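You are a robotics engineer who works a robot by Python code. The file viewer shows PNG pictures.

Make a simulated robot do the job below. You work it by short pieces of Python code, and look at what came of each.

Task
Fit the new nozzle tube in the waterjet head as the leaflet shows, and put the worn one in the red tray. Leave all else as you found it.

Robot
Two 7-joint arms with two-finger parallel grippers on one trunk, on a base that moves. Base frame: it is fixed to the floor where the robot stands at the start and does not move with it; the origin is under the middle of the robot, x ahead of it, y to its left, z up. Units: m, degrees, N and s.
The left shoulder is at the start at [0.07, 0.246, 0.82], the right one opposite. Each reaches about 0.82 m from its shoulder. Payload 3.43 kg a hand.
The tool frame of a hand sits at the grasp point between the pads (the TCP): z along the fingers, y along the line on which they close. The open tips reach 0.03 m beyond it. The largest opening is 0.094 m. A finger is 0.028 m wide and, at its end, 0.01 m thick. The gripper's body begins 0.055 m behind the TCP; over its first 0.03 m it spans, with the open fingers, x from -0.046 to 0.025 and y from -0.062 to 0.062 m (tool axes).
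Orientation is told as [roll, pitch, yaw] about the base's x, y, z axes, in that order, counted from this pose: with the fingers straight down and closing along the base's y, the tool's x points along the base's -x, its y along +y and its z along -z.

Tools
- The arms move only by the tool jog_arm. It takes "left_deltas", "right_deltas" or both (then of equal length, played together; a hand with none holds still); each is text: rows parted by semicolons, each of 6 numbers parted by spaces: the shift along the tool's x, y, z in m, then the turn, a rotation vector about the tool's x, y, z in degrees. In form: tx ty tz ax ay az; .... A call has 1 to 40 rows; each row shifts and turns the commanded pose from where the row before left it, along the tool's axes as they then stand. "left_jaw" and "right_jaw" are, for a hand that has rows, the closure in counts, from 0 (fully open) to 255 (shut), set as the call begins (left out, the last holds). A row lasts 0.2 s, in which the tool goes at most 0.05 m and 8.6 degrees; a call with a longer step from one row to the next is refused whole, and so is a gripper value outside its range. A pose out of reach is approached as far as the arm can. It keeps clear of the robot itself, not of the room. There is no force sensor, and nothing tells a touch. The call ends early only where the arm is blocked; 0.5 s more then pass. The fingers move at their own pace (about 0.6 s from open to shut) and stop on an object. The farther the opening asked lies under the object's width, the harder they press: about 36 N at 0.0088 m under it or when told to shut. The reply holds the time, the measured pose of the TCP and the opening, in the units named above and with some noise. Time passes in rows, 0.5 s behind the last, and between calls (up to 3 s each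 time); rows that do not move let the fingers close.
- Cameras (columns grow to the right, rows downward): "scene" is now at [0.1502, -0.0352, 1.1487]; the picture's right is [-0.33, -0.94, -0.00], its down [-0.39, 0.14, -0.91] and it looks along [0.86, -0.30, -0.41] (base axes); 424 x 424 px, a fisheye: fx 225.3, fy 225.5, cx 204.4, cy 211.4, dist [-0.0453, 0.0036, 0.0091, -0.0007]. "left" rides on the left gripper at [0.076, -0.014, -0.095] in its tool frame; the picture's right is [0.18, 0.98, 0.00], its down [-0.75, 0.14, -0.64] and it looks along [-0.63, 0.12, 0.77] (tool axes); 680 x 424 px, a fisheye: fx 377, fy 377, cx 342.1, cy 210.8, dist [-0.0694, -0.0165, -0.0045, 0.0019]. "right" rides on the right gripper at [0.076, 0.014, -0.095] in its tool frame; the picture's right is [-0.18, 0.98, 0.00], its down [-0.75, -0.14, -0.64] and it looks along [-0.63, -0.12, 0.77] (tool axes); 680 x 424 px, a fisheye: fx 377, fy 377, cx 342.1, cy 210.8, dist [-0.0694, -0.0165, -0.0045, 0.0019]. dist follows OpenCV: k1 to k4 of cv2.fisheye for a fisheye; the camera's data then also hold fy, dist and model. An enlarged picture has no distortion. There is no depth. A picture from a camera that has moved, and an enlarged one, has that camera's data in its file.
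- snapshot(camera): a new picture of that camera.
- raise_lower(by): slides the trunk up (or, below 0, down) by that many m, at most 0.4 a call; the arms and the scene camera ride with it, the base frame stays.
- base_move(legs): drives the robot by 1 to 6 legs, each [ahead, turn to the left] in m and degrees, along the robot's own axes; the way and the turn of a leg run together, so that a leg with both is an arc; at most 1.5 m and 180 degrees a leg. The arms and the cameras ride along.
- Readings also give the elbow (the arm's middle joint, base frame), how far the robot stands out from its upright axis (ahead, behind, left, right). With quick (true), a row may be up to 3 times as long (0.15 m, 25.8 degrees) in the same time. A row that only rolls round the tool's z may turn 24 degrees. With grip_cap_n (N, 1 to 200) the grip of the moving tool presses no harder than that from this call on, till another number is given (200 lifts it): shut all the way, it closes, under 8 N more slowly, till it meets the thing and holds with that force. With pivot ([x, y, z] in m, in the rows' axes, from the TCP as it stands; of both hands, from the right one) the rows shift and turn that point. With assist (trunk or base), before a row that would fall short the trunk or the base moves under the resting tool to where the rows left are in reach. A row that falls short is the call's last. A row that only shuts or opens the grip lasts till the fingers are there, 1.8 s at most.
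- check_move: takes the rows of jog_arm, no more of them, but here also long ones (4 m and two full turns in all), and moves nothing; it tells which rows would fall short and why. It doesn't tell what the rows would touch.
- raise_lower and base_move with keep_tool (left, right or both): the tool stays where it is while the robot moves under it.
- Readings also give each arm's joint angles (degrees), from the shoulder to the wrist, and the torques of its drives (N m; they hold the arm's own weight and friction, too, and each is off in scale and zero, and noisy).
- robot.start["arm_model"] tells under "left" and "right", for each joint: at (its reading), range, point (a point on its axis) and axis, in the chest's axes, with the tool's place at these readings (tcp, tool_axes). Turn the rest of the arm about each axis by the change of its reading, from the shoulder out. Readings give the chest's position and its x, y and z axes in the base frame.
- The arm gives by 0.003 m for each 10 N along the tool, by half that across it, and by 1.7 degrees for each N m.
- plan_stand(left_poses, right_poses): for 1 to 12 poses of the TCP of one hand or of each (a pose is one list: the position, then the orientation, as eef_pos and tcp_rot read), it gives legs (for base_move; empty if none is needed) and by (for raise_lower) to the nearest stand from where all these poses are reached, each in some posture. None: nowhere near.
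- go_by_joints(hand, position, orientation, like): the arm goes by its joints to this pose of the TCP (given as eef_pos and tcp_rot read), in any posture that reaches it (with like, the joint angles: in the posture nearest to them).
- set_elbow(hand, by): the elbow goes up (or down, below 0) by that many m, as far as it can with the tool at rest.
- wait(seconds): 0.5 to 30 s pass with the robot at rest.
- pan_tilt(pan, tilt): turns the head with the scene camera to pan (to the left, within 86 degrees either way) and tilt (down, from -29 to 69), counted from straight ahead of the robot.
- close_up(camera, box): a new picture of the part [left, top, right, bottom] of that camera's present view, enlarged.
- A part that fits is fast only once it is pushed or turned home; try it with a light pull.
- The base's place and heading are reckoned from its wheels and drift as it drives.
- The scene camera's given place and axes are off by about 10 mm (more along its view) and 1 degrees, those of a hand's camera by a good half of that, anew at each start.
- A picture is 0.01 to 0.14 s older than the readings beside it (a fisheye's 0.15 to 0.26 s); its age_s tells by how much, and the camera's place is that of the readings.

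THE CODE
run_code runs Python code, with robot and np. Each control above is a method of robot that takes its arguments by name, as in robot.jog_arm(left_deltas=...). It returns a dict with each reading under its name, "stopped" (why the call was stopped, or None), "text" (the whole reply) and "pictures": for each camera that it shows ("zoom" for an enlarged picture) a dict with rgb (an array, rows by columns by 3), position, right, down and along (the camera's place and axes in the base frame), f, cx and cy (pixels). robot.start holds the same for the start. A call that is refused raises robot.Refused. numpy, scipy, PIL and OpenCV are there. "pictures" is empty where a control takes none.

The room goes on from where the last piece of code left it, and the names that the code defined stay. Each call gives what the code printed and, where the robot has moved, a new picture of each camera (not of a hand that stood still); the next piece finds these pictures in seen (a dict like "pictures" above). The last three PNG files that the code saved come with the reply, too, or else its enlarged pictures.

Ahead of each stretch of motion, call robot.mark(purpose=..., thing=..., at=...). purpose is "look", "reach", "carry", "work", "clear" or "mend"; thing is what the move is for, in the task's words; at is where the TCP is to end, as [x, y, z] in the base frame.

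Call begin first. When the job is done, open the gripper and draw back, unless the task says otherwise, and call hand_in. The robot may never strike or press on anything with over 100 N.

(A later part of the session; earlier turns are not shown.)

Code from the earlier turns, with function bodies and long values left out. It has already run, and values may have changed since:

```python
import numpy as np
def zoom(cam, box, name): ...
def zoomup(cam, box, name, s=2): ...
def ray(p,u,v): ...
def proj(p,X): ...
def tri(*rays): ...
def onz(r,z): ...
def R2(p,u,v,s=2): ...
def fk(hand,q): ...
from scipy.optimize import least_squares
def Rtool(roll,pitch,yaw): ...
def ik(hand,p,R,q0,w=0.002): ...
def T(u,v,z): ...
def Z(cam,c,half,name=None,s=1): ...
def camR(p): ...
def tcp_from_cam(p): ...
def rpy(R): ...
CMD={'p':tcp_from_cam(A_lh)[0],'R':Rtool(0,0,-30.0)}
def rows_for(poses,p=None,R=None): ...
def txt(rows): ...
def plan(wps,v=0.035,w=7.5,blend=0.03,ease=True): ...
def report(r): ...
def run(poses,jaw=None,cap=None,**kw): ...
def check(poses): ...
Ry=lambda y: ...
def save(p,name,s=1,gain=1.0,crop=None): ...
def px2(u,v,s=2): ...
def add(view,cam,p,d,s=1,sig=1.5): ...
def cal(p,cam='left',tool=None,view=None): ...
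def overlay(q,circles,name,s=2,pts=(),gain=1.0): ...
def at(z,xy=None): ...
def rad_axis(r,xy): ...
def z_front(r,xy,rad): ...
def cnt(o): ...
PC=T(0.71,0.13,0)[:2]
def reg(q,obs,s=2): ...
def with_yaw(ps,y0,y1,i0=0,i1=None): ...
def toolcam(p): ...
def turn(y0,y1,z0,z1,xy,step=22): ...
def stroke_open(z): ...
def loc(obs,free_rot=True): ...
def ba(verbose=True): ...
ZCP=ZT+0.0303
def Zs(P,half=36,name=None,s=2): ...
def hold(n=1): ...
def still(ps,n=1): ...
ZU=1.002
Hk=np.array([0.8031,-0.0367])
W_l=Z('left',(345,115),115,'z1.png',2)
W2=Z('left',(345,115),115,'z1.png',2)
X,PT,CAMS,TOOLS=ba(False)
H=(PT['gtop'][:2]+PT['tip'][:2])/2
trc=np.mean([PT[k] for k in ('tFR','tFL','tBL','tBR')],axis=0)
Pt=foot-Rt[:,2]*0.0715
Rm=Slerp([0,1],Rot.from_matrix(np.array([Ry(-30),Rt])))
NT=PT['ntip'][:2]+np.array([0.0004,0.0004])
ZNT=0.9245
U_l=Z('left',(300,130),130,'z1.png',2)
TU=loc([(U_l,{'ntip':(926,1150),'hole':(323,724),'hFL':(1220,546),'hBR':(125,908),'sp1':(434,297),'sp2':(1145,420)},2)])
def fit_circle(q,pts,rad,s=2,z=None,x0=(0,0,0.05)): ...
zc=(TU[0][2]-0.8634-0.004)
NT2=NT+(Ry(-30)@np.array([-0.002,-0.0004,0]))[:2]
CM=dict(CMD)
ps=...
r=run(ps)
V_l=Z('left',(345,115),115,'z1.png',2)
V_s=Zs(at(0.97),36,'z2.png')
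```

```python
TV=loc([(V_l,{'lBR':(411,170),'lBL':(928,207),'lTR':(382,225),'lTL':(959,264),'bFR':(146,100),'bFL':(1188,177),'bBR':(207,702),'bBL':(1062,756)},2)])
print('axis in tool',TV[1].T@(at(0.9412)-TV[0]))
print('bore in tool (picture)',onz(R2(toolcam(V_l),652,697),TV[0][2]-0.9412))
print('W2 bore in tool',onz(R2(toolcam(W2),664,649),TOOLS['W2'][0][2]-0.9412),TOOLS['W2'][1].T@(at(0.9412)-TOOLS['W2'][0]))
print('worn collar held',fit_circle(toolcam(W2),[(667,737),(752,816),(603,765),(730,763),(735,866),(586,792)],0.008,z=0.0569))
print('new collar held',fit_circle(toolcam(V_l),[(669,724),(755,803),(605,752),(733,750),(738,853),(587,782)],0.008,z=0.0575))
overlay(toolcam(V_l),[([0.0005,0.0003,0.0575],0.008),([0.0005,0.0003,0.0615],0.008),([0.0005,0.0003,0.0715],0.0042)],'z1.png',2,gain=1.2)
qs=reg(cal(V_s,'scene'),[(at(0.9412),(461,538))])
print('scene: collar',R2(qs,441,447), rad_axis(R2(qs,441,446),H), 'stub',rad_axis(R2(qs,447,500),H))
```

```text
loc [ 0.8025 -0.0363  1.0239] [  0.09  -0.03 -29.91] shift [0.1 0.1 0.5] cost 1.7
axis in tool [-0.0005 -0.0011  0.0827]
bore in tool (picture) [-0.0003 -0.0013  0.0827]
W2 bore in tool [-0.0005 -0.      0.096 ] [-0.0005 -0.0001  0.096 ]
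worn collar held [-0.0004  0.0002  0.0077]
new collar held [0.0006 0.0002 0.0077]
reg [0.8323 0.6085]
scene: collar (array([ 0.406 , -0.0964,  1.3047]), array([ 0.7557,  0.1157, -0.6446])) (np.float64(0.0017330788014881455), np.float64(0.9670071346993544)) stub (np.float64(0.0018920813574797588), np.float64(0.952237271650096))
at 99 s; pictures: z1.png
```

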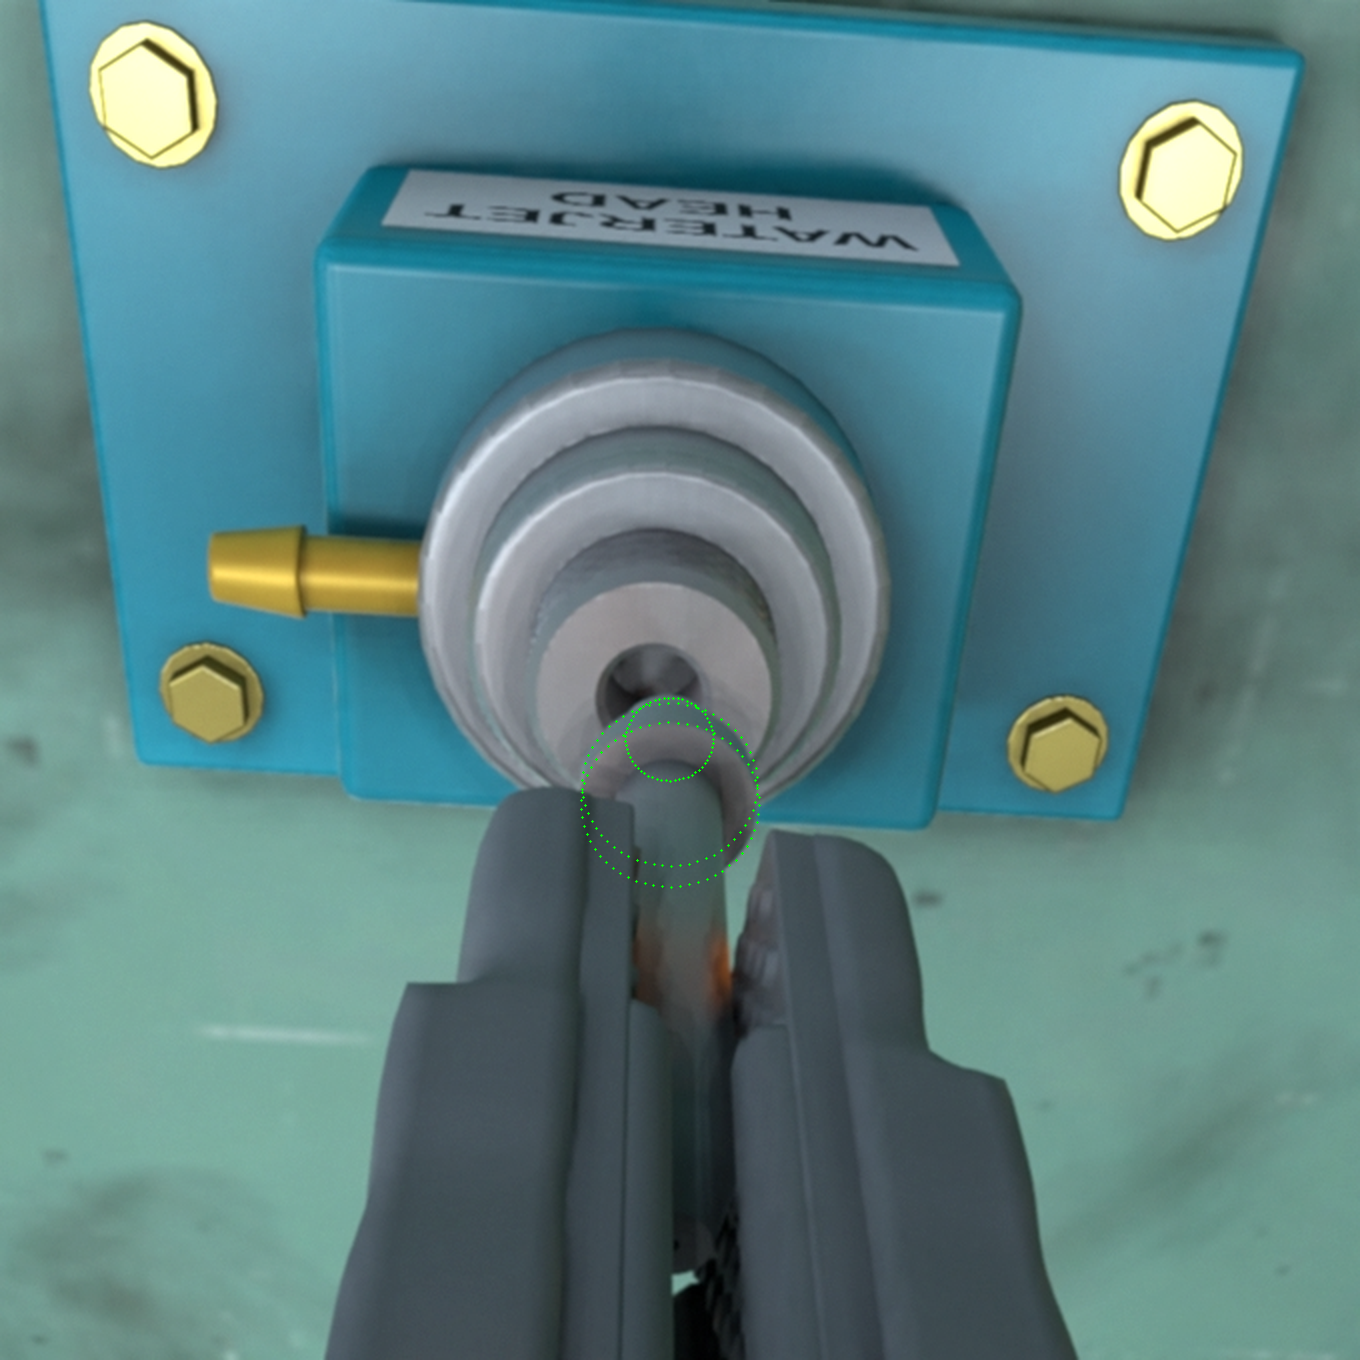

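```python
Hv=Hk+np.array([0.0002,-0.0017])
r=run([(at(z,Hv),Ry(-30)) for z in (1.017,1.0135,1.0135,1.0135)])
V2=Z('left',(345,115),115,'z1.png',2)
V2s=Zs(at(0.97),36,'z2.png')
```

```text
t 100.0 stopped None cmd [ 0.8033 -0.0384  1.0135] [  0.   0. -30.] read [0.8024, -0.0391, 1.013] [0.0, 0.1, -29.9] open 0.0084
   q [145.9, 59.8, 53.9, 105.3, -20.7, -120.5, 80.0] tau [11.56, -5.16, 6.88, -3.58, 0.09, 0.13, 0.13] chest [0.2624, -0.0709, 1.019]
at 100 s; pictures: scene, left, z1.png, z2.png
```

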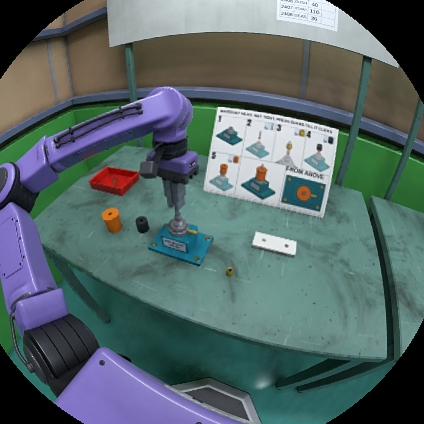

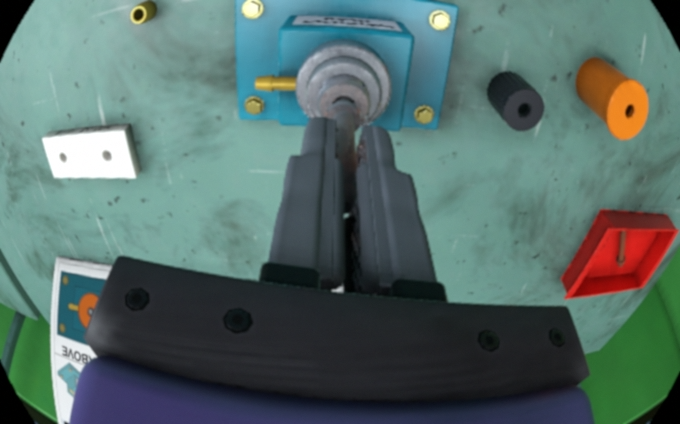

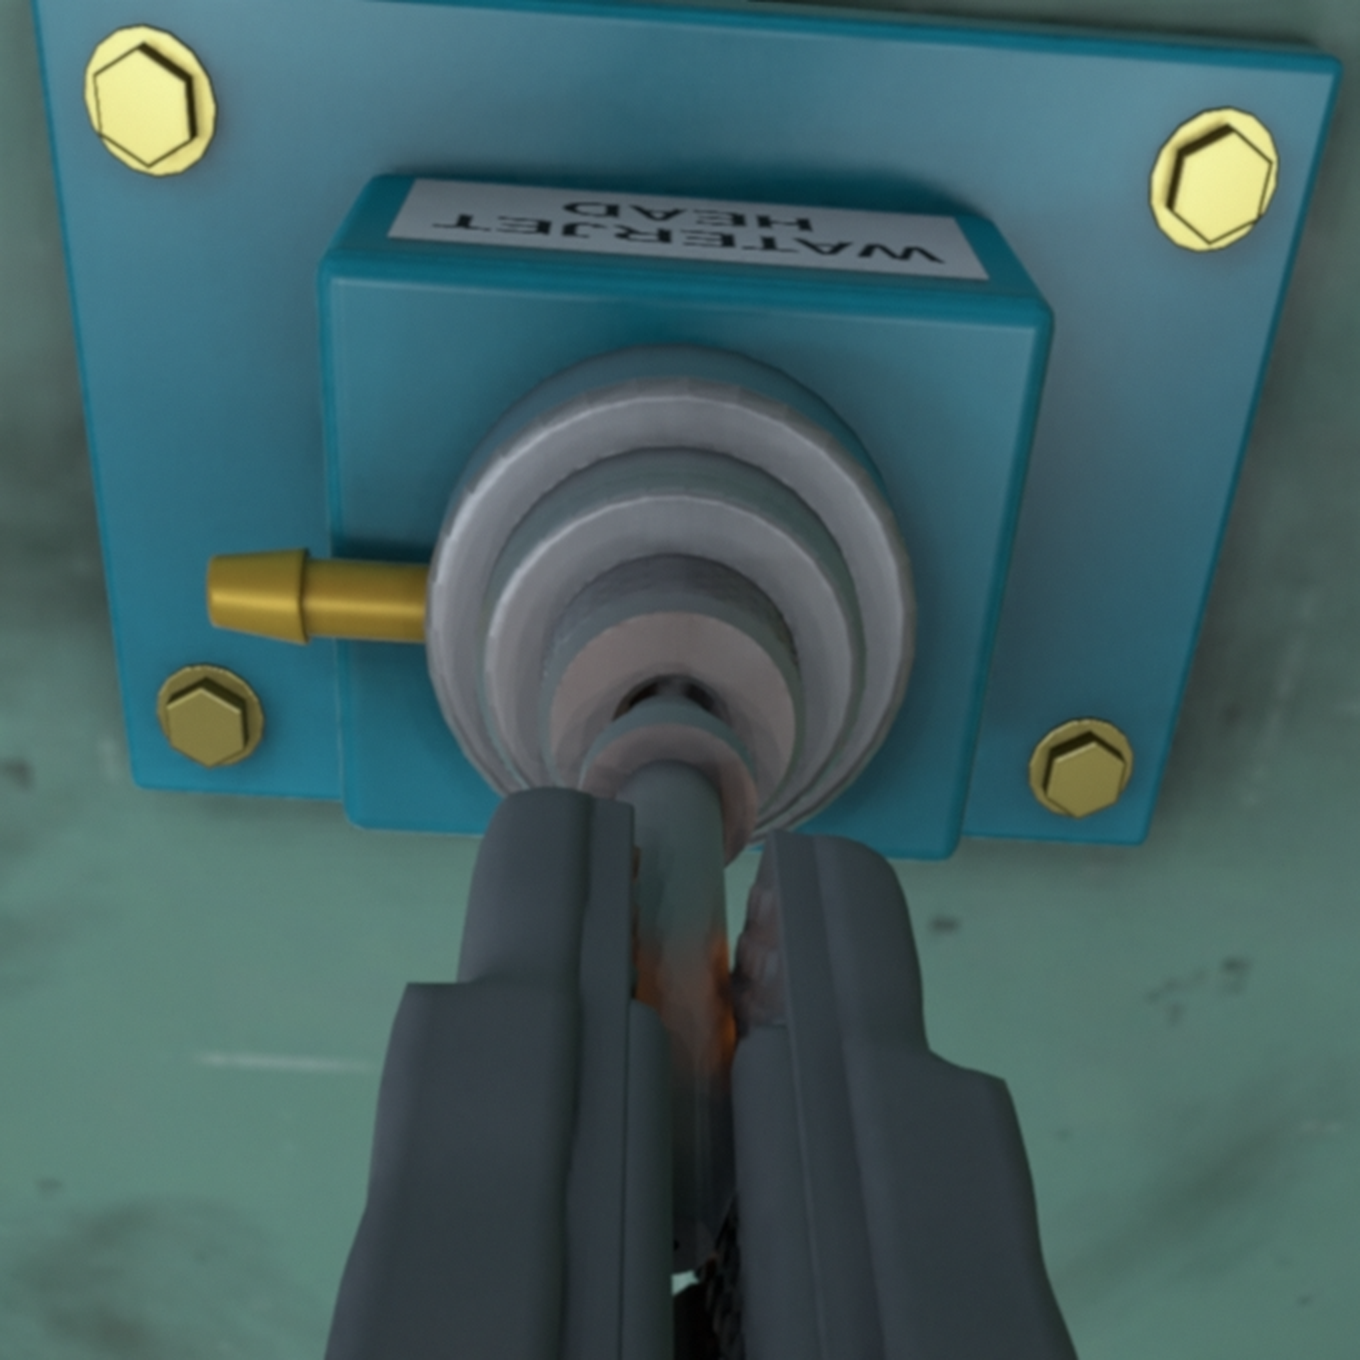

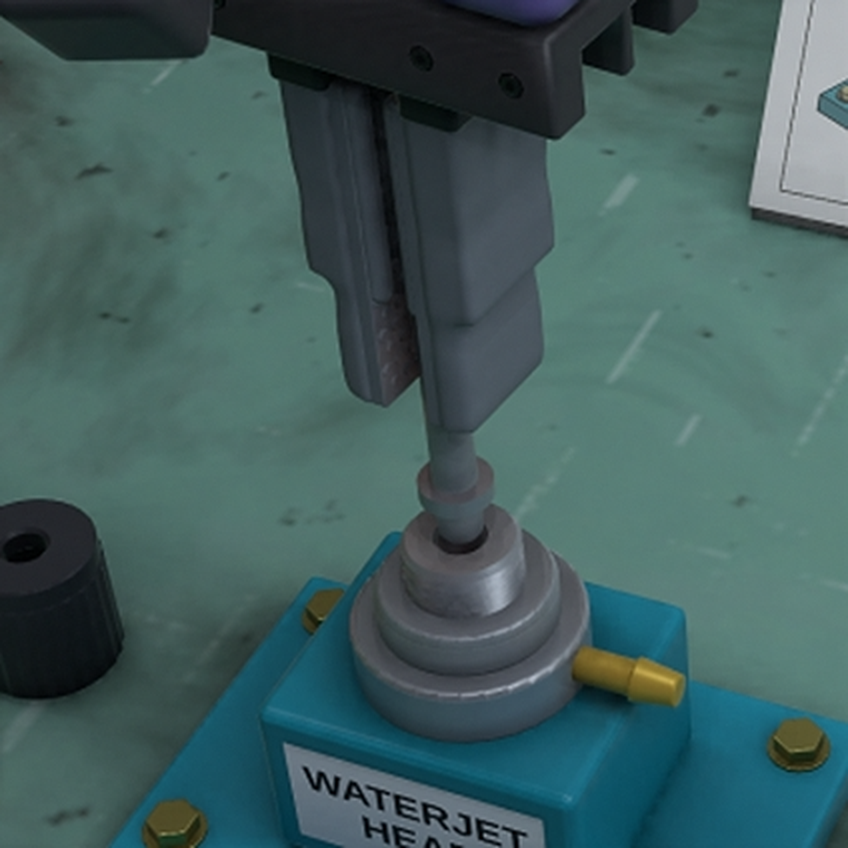

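```python
TV=loc([(V2,{'lBR':(415,180),'lBL':(953,217),'lTR':(386,237),'lTL':(989,279),'bFR':(143,107),'bFL':(1225,187),'bBR':(206,725),'bBL':(1086,780)},2)])
e=TV[1].T@(at(0.9412)-TV[0]); print('axis in tool',e)
d=np.array([e[0]-0.0006,e[1]-0.0002,0]); print('offset',d)
Hv2=Hv+0.7*(Ry(-30)@d)[:2]
assert np.linalg.norm(d)<0.001
r=run([(at(z,Hv2),Ry(-30)) for z in (1.011,1.008,1.005,1.002,1.000,1.000)])
V3=Z('left',(345,115),115,'z1.png',1)
V3s=Zs(at(0.97),36,'z2.png')
```

```text
loc [ 0.8029 -0.0384  1.0142] [  0.12   0.1  -29.86] shift [ 1.4 -0.3  1.4] cost 2.8
axis in tool [0.0007 0.0005 0.073 ]
offset [0.0001 0.0003 0.    ]
t 101.3 stopped None cmd [ 0.8034 -0.0382  1.    ] [  0.   0. -30.] read [0.8036, -0.0383, 1.0012] [0.1, 0.0, -29.9] open 0.0084
   q [144.8, 60.4, 53.5, 106.3, -23.0, -118.7, 79.2] tau [9.82, -6.4, 6.38, -3.13, 0.44, 0.54, 0.07] chest [0.2621, -0.0705, 1.0191]
at 101 s; pictures: scene, left, z1.png, z2.png
```

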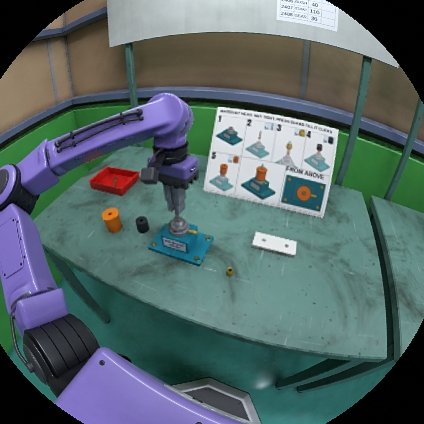

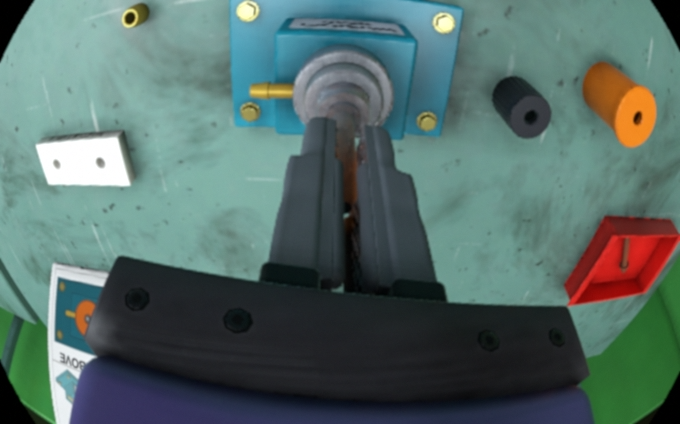

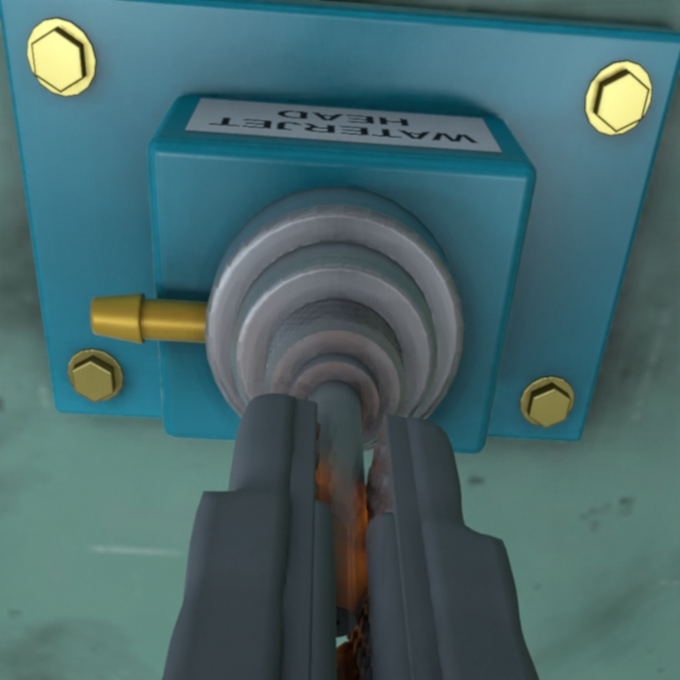

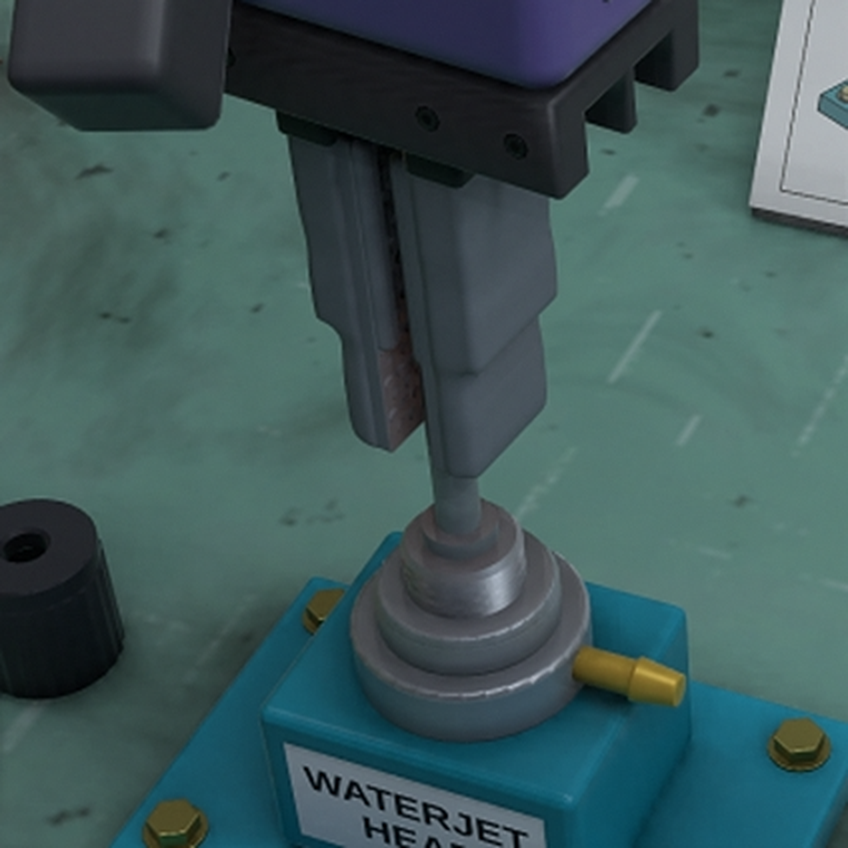

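```python
robot.mark(purpose="work",thing="new nozzle tube",at=list(at(0.998,Hv2)))
r=run([(at(z,Hv2),Ry(-30)) for z in (0.998,0.998,1.001)])
robot.mark(purpose="clear",thing="new nozzle tube",at=list(at(1.055,Hv2)))
r=run(hold(),jaw=cnt(0.036),cap=200)
V4=Z('left',(345,115),115,'z3.png',2)
ZCP2=ZCP+0.0008
ps=still(plan([(at(1.058,Hv2),Ry(-30)),(at(1.05,Hv2+(PC-Hv2)*0.4),Ry(-30)),(at(0.955,PC),Ry(-30)),(at(ZCP2,PC),Ry(-30))],v=0.03,blend=0.018),2)
for p,R in ps: print(p,np.linalg.norm(p[:2]-H).round(3))
robot.mark(purpose="reach",thing="collet",at=list(at(ZCP2,PC)))
r=run(ps)
Q1=Z('left',(340,170),110,'z1.png')
Q1s=Zs(at(0.95),36,'z2.png')
```

```text
t 102.2 stopped None cmd [ 0.8034 -0.0382  1.001 ] [  0.   0. -30.] read [0.8036, -0.0383, 1.0012] [0.0, 0.1, -29.9] open 0.0084
   q [145.0, 60.5, 53.4, 106.4, -22.8, -118.7, 79.2] tau [11.07, -6.22, 6.5, -3.53, 0.28, 0.05, 0.08] chest [0.2622, -0.0701, 1.0199]
t 102.7 stopped None cmd [ 0.8034 -0.0382  1.001 ] [  0.   0. -30.] read [0.8037, -0.0382, 1.001] [0.0, 0.1, -29.9] open 0.0356
   q [145.0, 60.5, 53.4, 106.3, -22.8, -118.7, 79.1] tau [10.96, -6.33, 6.89, -3.82, 0.18, 0.02, 0.08] chest [0.2621, -0.0701, 1.02]
[ 0.8034 -0.0382  1.0151] 0.001
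[ 0.8033 -0.0383  1.0431] 0.001
[ 0.7947 -0.0487  1.056 ] 0.014
[ 0.777  -0.07    1.0527] 0.041
[ 0.7609 -0.0895  1.0439] 0.067
[ 0.748  -0.1051  1.0247] 0.087
[ 0.7354 -0.1203  1.0046] 0.107
[ 0.7228 -0.1355  0.9845] 0.126
[ 0.7104 -0.1505  0.9643] 0.146
[ 0.7044 -0.1577  0.9399] 0.155
[ 0.7044 -0.1578  0.9118] 0.155
[ 0.7044 -0.1578  0.8907] 0.155
[ 0.7044 -0.1578  0.8808] 0.155
[ 0.7044 -0.1578  0.8808] 0.155
[ 0.7044 -0.1578  0.8808] 0.155
t 105.8 stopped None cmd [ 0.7044 -0.1578  0.8808] [  0.   0. -30.] read [0.7038, -0.159, 0.8807] [0.1, 0.1, -29.9] open 0.0356
   q [128.9, 42.9, 57.1, 118.2, -41.0, -88.5, 89.9] tau [11.92, -0.8, 6.32, -3.69, 0.01, 0.15, 0.04] chest [0.2625, -0.0718, 1.0196]
at 106 s; pictures: scene, left, z3.png, z1.png, z2.png
```

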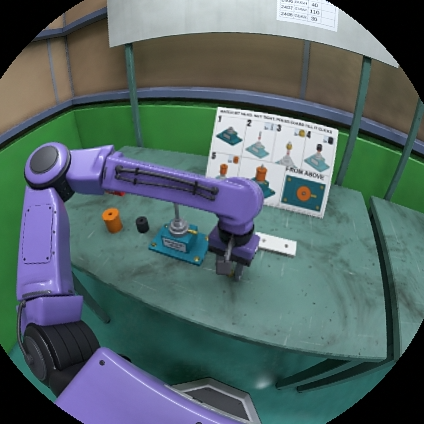

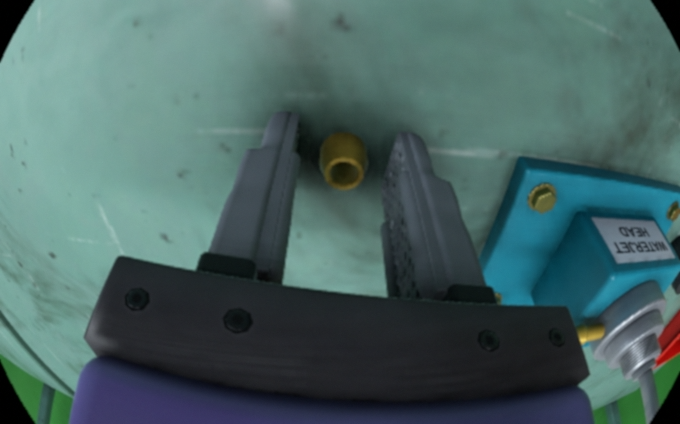

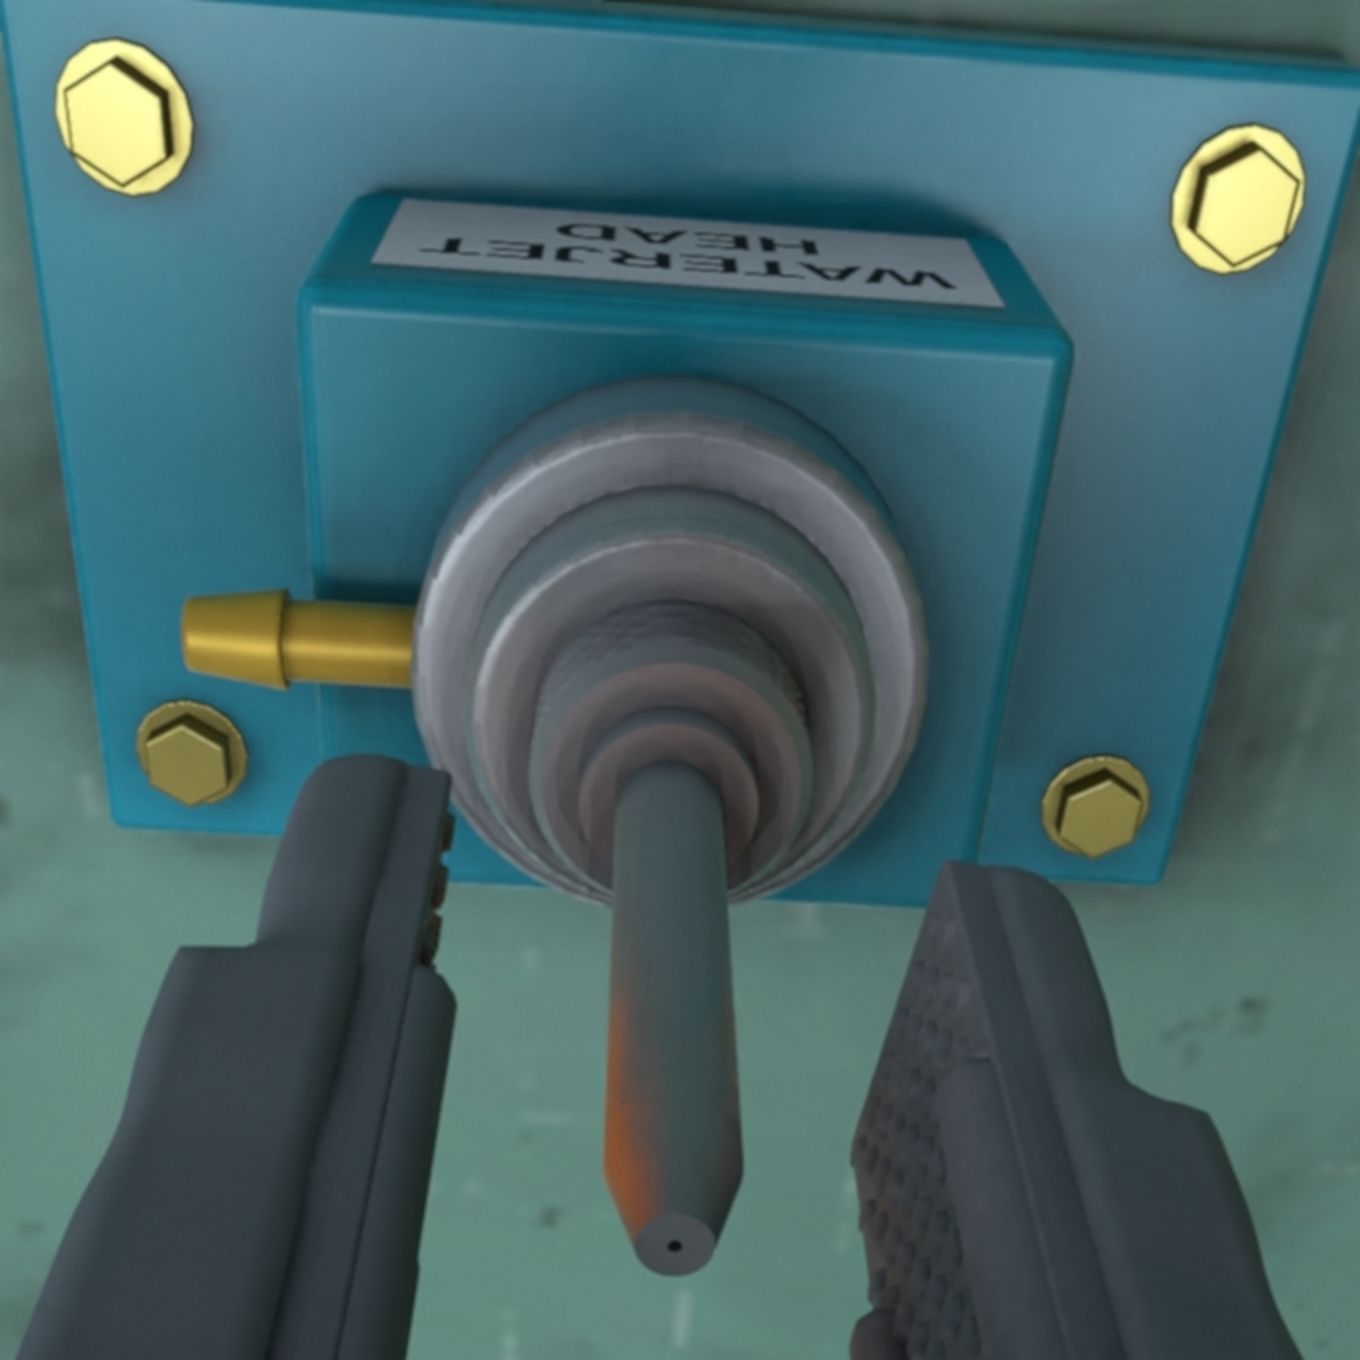

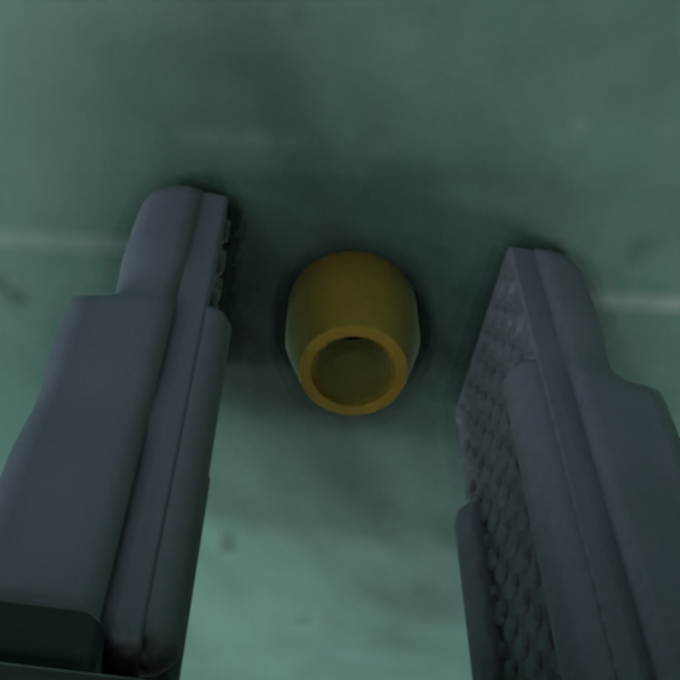

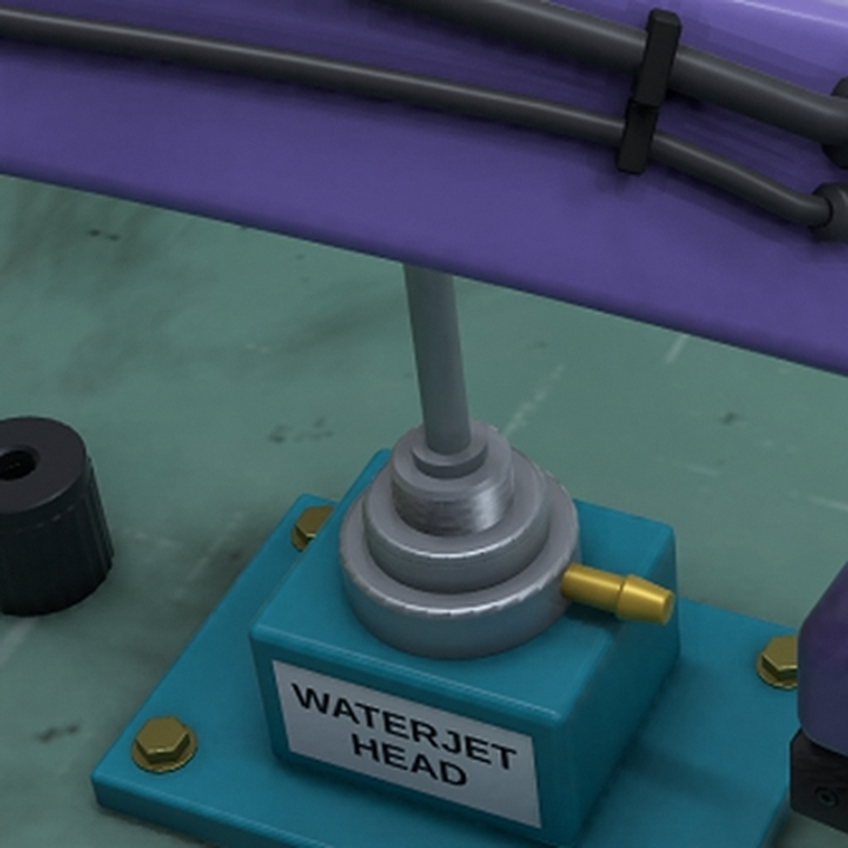

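```python
TV=loc([(V4,{'lBR':(402,199),'lBL':(966,239),'lTR':(371,263),'lTL':(1004,307),'bFR':(116,123),'bFL':(1245,206),'bBR':(186,764),'bBL':(1100,819)},2)])
qq=cal(V4,tool=TV); print('new tip',rad_axis(R2(qq,675,1246),H),onz(R2(qq,675,1246),1.0062),H)
r=run(hold(),jaw=cnt(0.006),cap=15)
if r['left_opening']>0.018: r=run(hold(2))
Q2=Z('left',(340,170),110,'z3.png')
Hq=np.array([0.8031,-0.0374])
ps=still(plan([(at(0.965,PC),Ry(-30)),(at(1.06,Hq+(PC-Hq)*0.35),Ry(-30)),(at(1.06,Hq),Ry(-30)),(at(1.044,Hq),Ry(-30))],v=0.03,blend=0.018),2)
for p,R in ps: print(p,np.linalg.norm(p[:2]-H).round(3))
robot.mark(purpose="carry",thing="collet",at=list(at(0.9765,Hq)))
r=run(ps)
Q3=Z('left',(345,115),115,'z1.png',2)
Q3s=Zs(at(0.99),36,'z2.png')
```

```text
loc [ 0.8031 -0.0384  1.0022] [  0.19   0.15 -29.94] shift [ 0.1 -0.8 -0.9] cost 1.4
new tip (np.float64(0.0003480423340136315), np.float64(1.006501217431714)) [ 0.8027 -0.0378  1.0062] [ 0.8025 -0.0374]
t 107.2 stopped None cmd [ 0.7044 -0.1578  0.8808] [  0.   0. -30.] read [0.7048, -0.159, 0.881] [0.1, 0.2, -29.9] open 0.0171
   q [128.9, 42.8, 57.1, 118.0, -40.9, -88.5, 89.8] tau [12.35, -1.62, 6.47, -3.61, 0.12, 0.07, 0.07] chest [0.2625, -0.0718, 1.0196]
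[ 0.7044 -0.1578  0.8946] 0.155
[ 0.7044 -0.1578  0.9223] 0.155
[ 0.7044 -0.1577  0.95  ] 0.155
[ 0.7104 -0.1504  0.9736] 0.146
[ 0.723  -0.135   0.9926] 0.126
[ 0.7358 -0.1194  1.0116] 0.106
[ 0.7486 -0.1038  1.0305] 0.085
[ 0.7615 -0.0882  1.0494] 0.065
[ 0.7764 -0.0699  1.0597] 0.042
[ 0.7939 -0.0486  1.06  ] 0.014
[ 0.803  -0.0375  1.0536] 0.001
[ 0.8031 -0.0374  1.044 ] 0.001
[ 0.8031 -0.0374  1.044 ] 0.001
[ 0.8031 -0.0374  1.044 ] 0.001
t 110.1 stopped None cmd [ 0.8031 -0.0374  1.044 ] [  0.   0. -30.] read [0.8032, -0.036, 1.044] [0.1, 0.2, -29.9] open 0.0171
   q [148.0, 57.8, 54.6, 102.0, -15.5, -125.1, 81.6] tau [10.77, -5.46, 6.62, -3.82, 0.19, 0.07, 0.07] chest [0.263, -0.0724, 1.0207]
at 110 s; pictures: scene, left, z3.png, z1.png, z2.png
```

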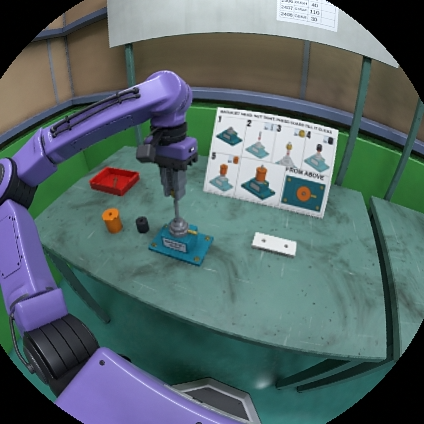

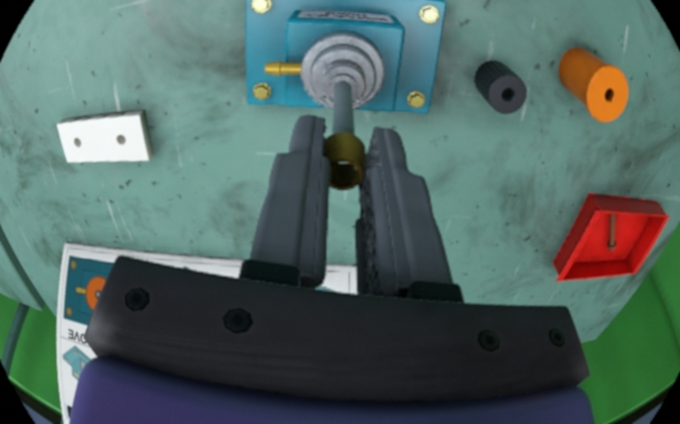

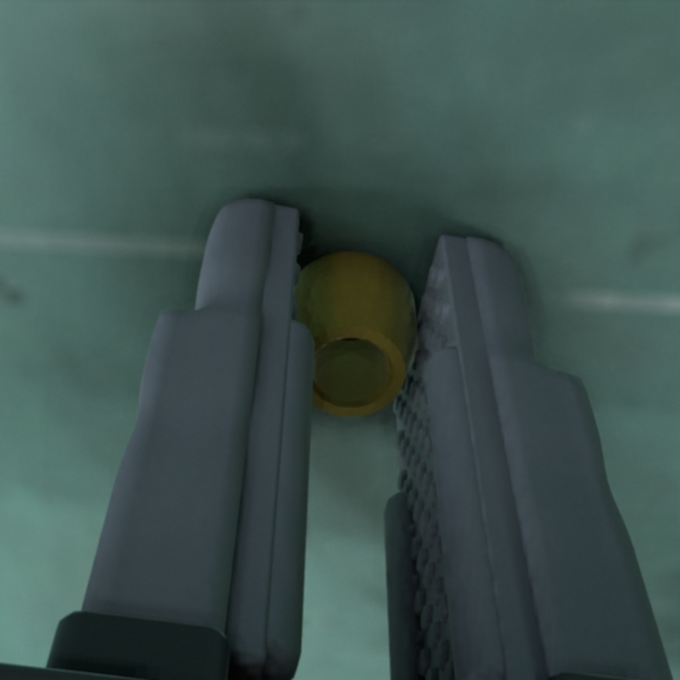

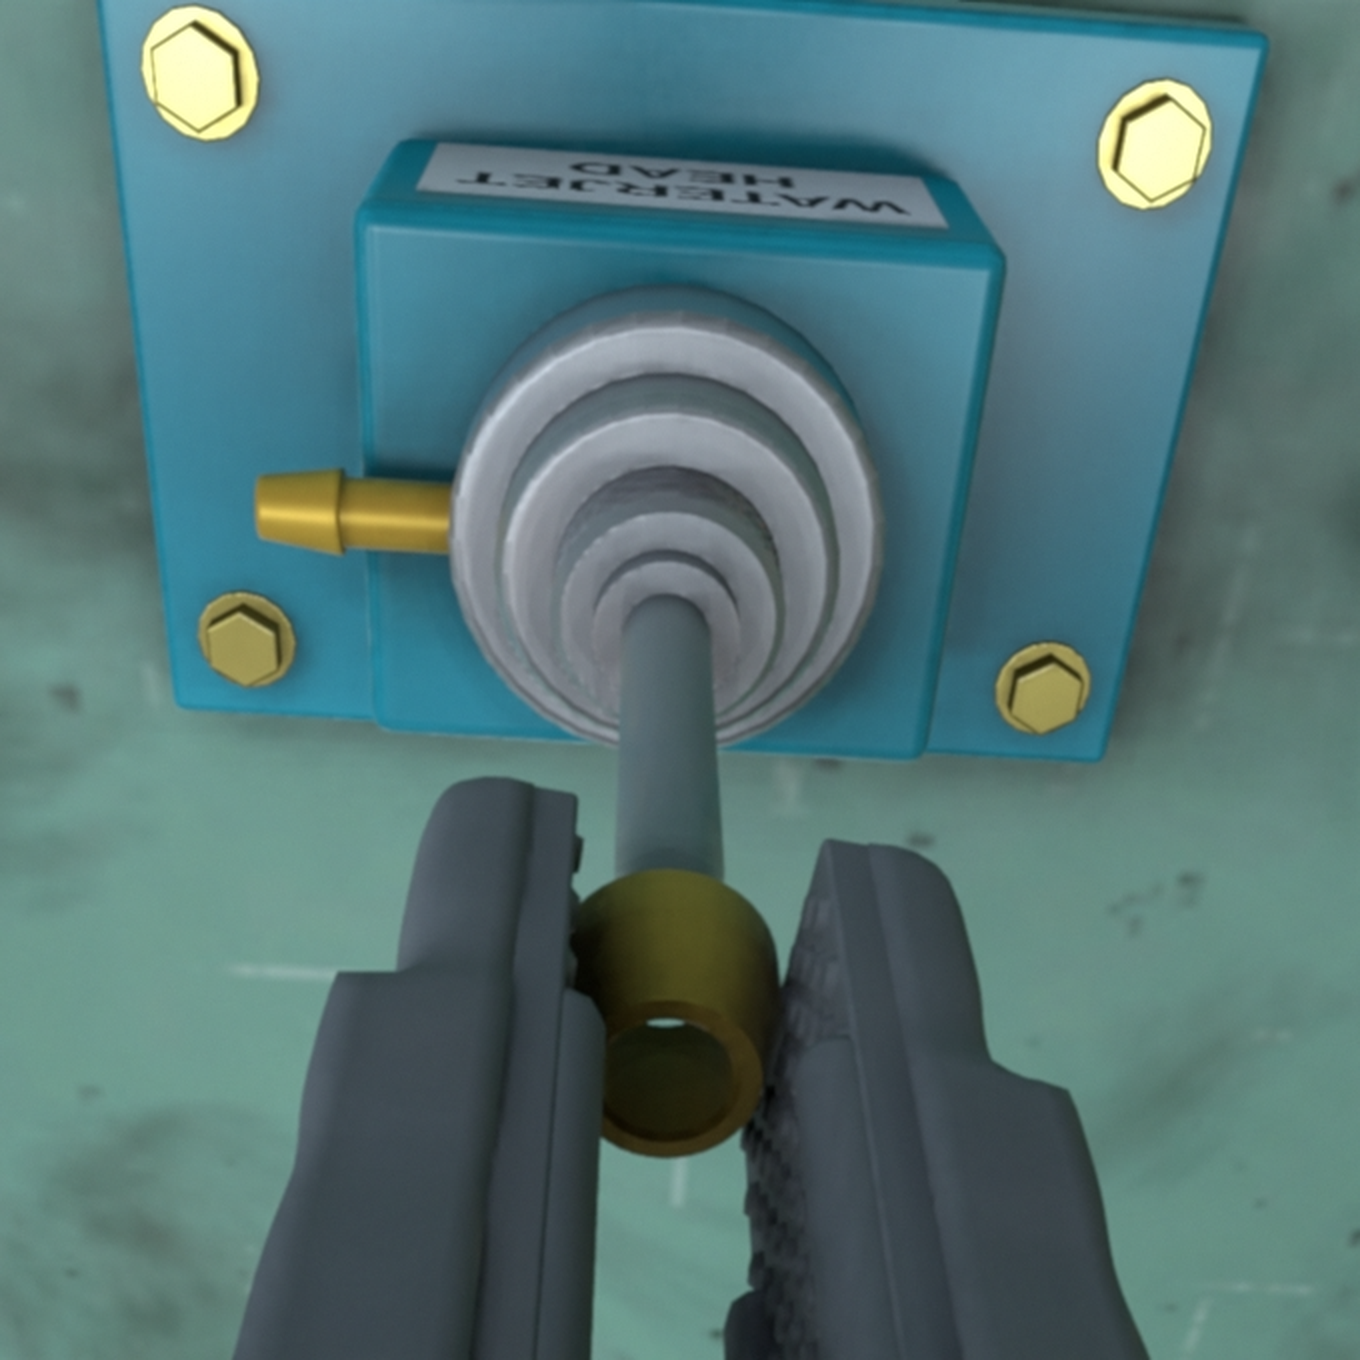

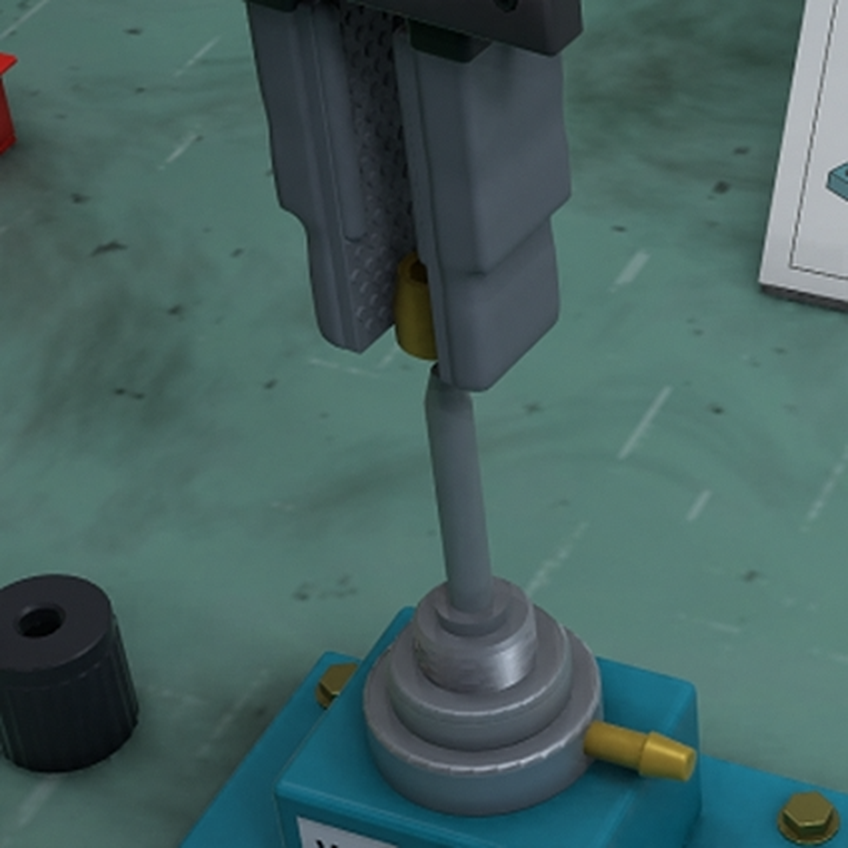

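```python
TQ=loc([(Q3,{'lBR':(438,142),'lBL':(919,176),'lTR':(415,190),'lTL':(949,227),'bFR':(195,78),'bFL':(1163,149),'bBR':(244,648),'bBL':(1046,699)},2)])
tipN=np.array([0.8027,-0.0377,1.0063])
print('tip in tool',TQ[1].T@(tipN-TQ[0]))
print('top ring Q3',fit_circle(toolcam(Q3),[(666,1000),(666,1157),(762,1080),(735,1024),(733,1135),(604,1020),(603,1138)],0.007,z=0.0153))
print('top ring Q2',fit_circle(toolcam(Q2),[(351,325),(351,416),(406,371),(390,339),(390,403),(315,337),(315,405)],0.007,s=1,z=0.0153))
print('bottom Q3',fit_circle(toolcam(Q3),[(672,869),(615,881),(724,882),(760,915),(580,903)],0.0091,z=0.031))
print('bottom Q2',fit_circle(toolcam(Q2),[(353,251),(320,258),(385,259),(405,277),(301,270)],0.0091,s=1,z=0.031))
overlay(toolcam(Q3),[([0.0004,0.0002,0.0310],0.0091),([0.0004,0.0002,0.0153],0.007)],'z1.png',2,gain=1.5)
```

```text
loc [ 0.802  -0.0379  1.0452] [  0.15   0.21 -29.93] shift [0.6 0.6 1.5] cost 2.8
tip in tool [-0.0006  0.0004  0.0389]
top ring Q3 [-0.0001 -0.0001  0.0069]
top ring Q2 [-0.     0.     0.007]
bottom Q3 [-0.0002 -0.0001  0.0088]
bottom Q2 [-0.0004  0.      0.009 ]
at 110 s; pictures: z1.png
```

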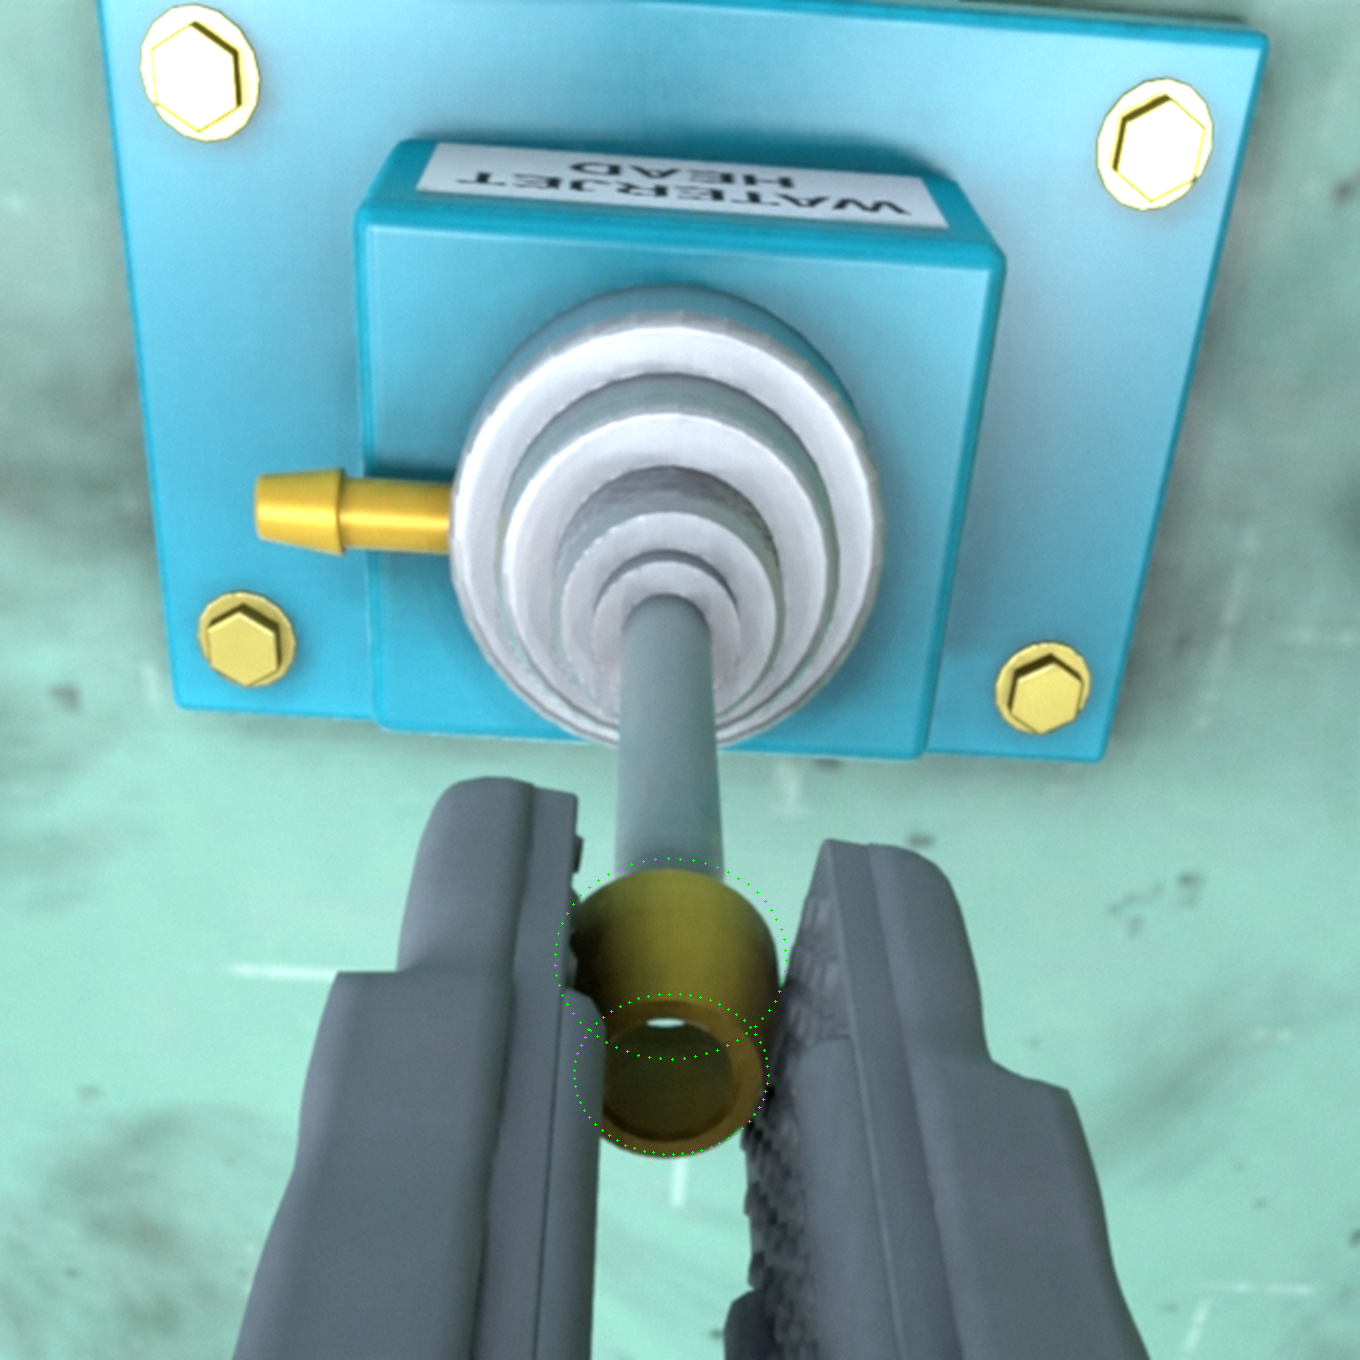

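```python
Hq2=Hq+(Ry(-30)@np.array([-0.0004,0.0001,0]))[:2]
r=run([(at(z,Hq2),Ry(-30)) for z in (1.040,1.035,1.030,1.024,1.017,1.010)])
Q4=Z('left',(340,170),110,'z1.png',1)
Q4s=Zs(at(0.97),36,'z2.png')
```

```text
t 111.8 stopped None cmd [ 0.8035 -0.0375  1.01  ] [  0.   0. -30.] read [0.8036, -0.0385, 1.0106] [0.1, 0.2, -29.9] open 0.0171
   q [145.3, 60.2, 53.9, 105.7, -21.6, -120.0, 79.8] tau [10.89, -5.23, 6.85, -3.55, 0.07, 0.16, 0.0] chest [0.2629, -0.0724, 1.0207]
at 112 s; pictures: scene, left, z1.png, z2.png
```

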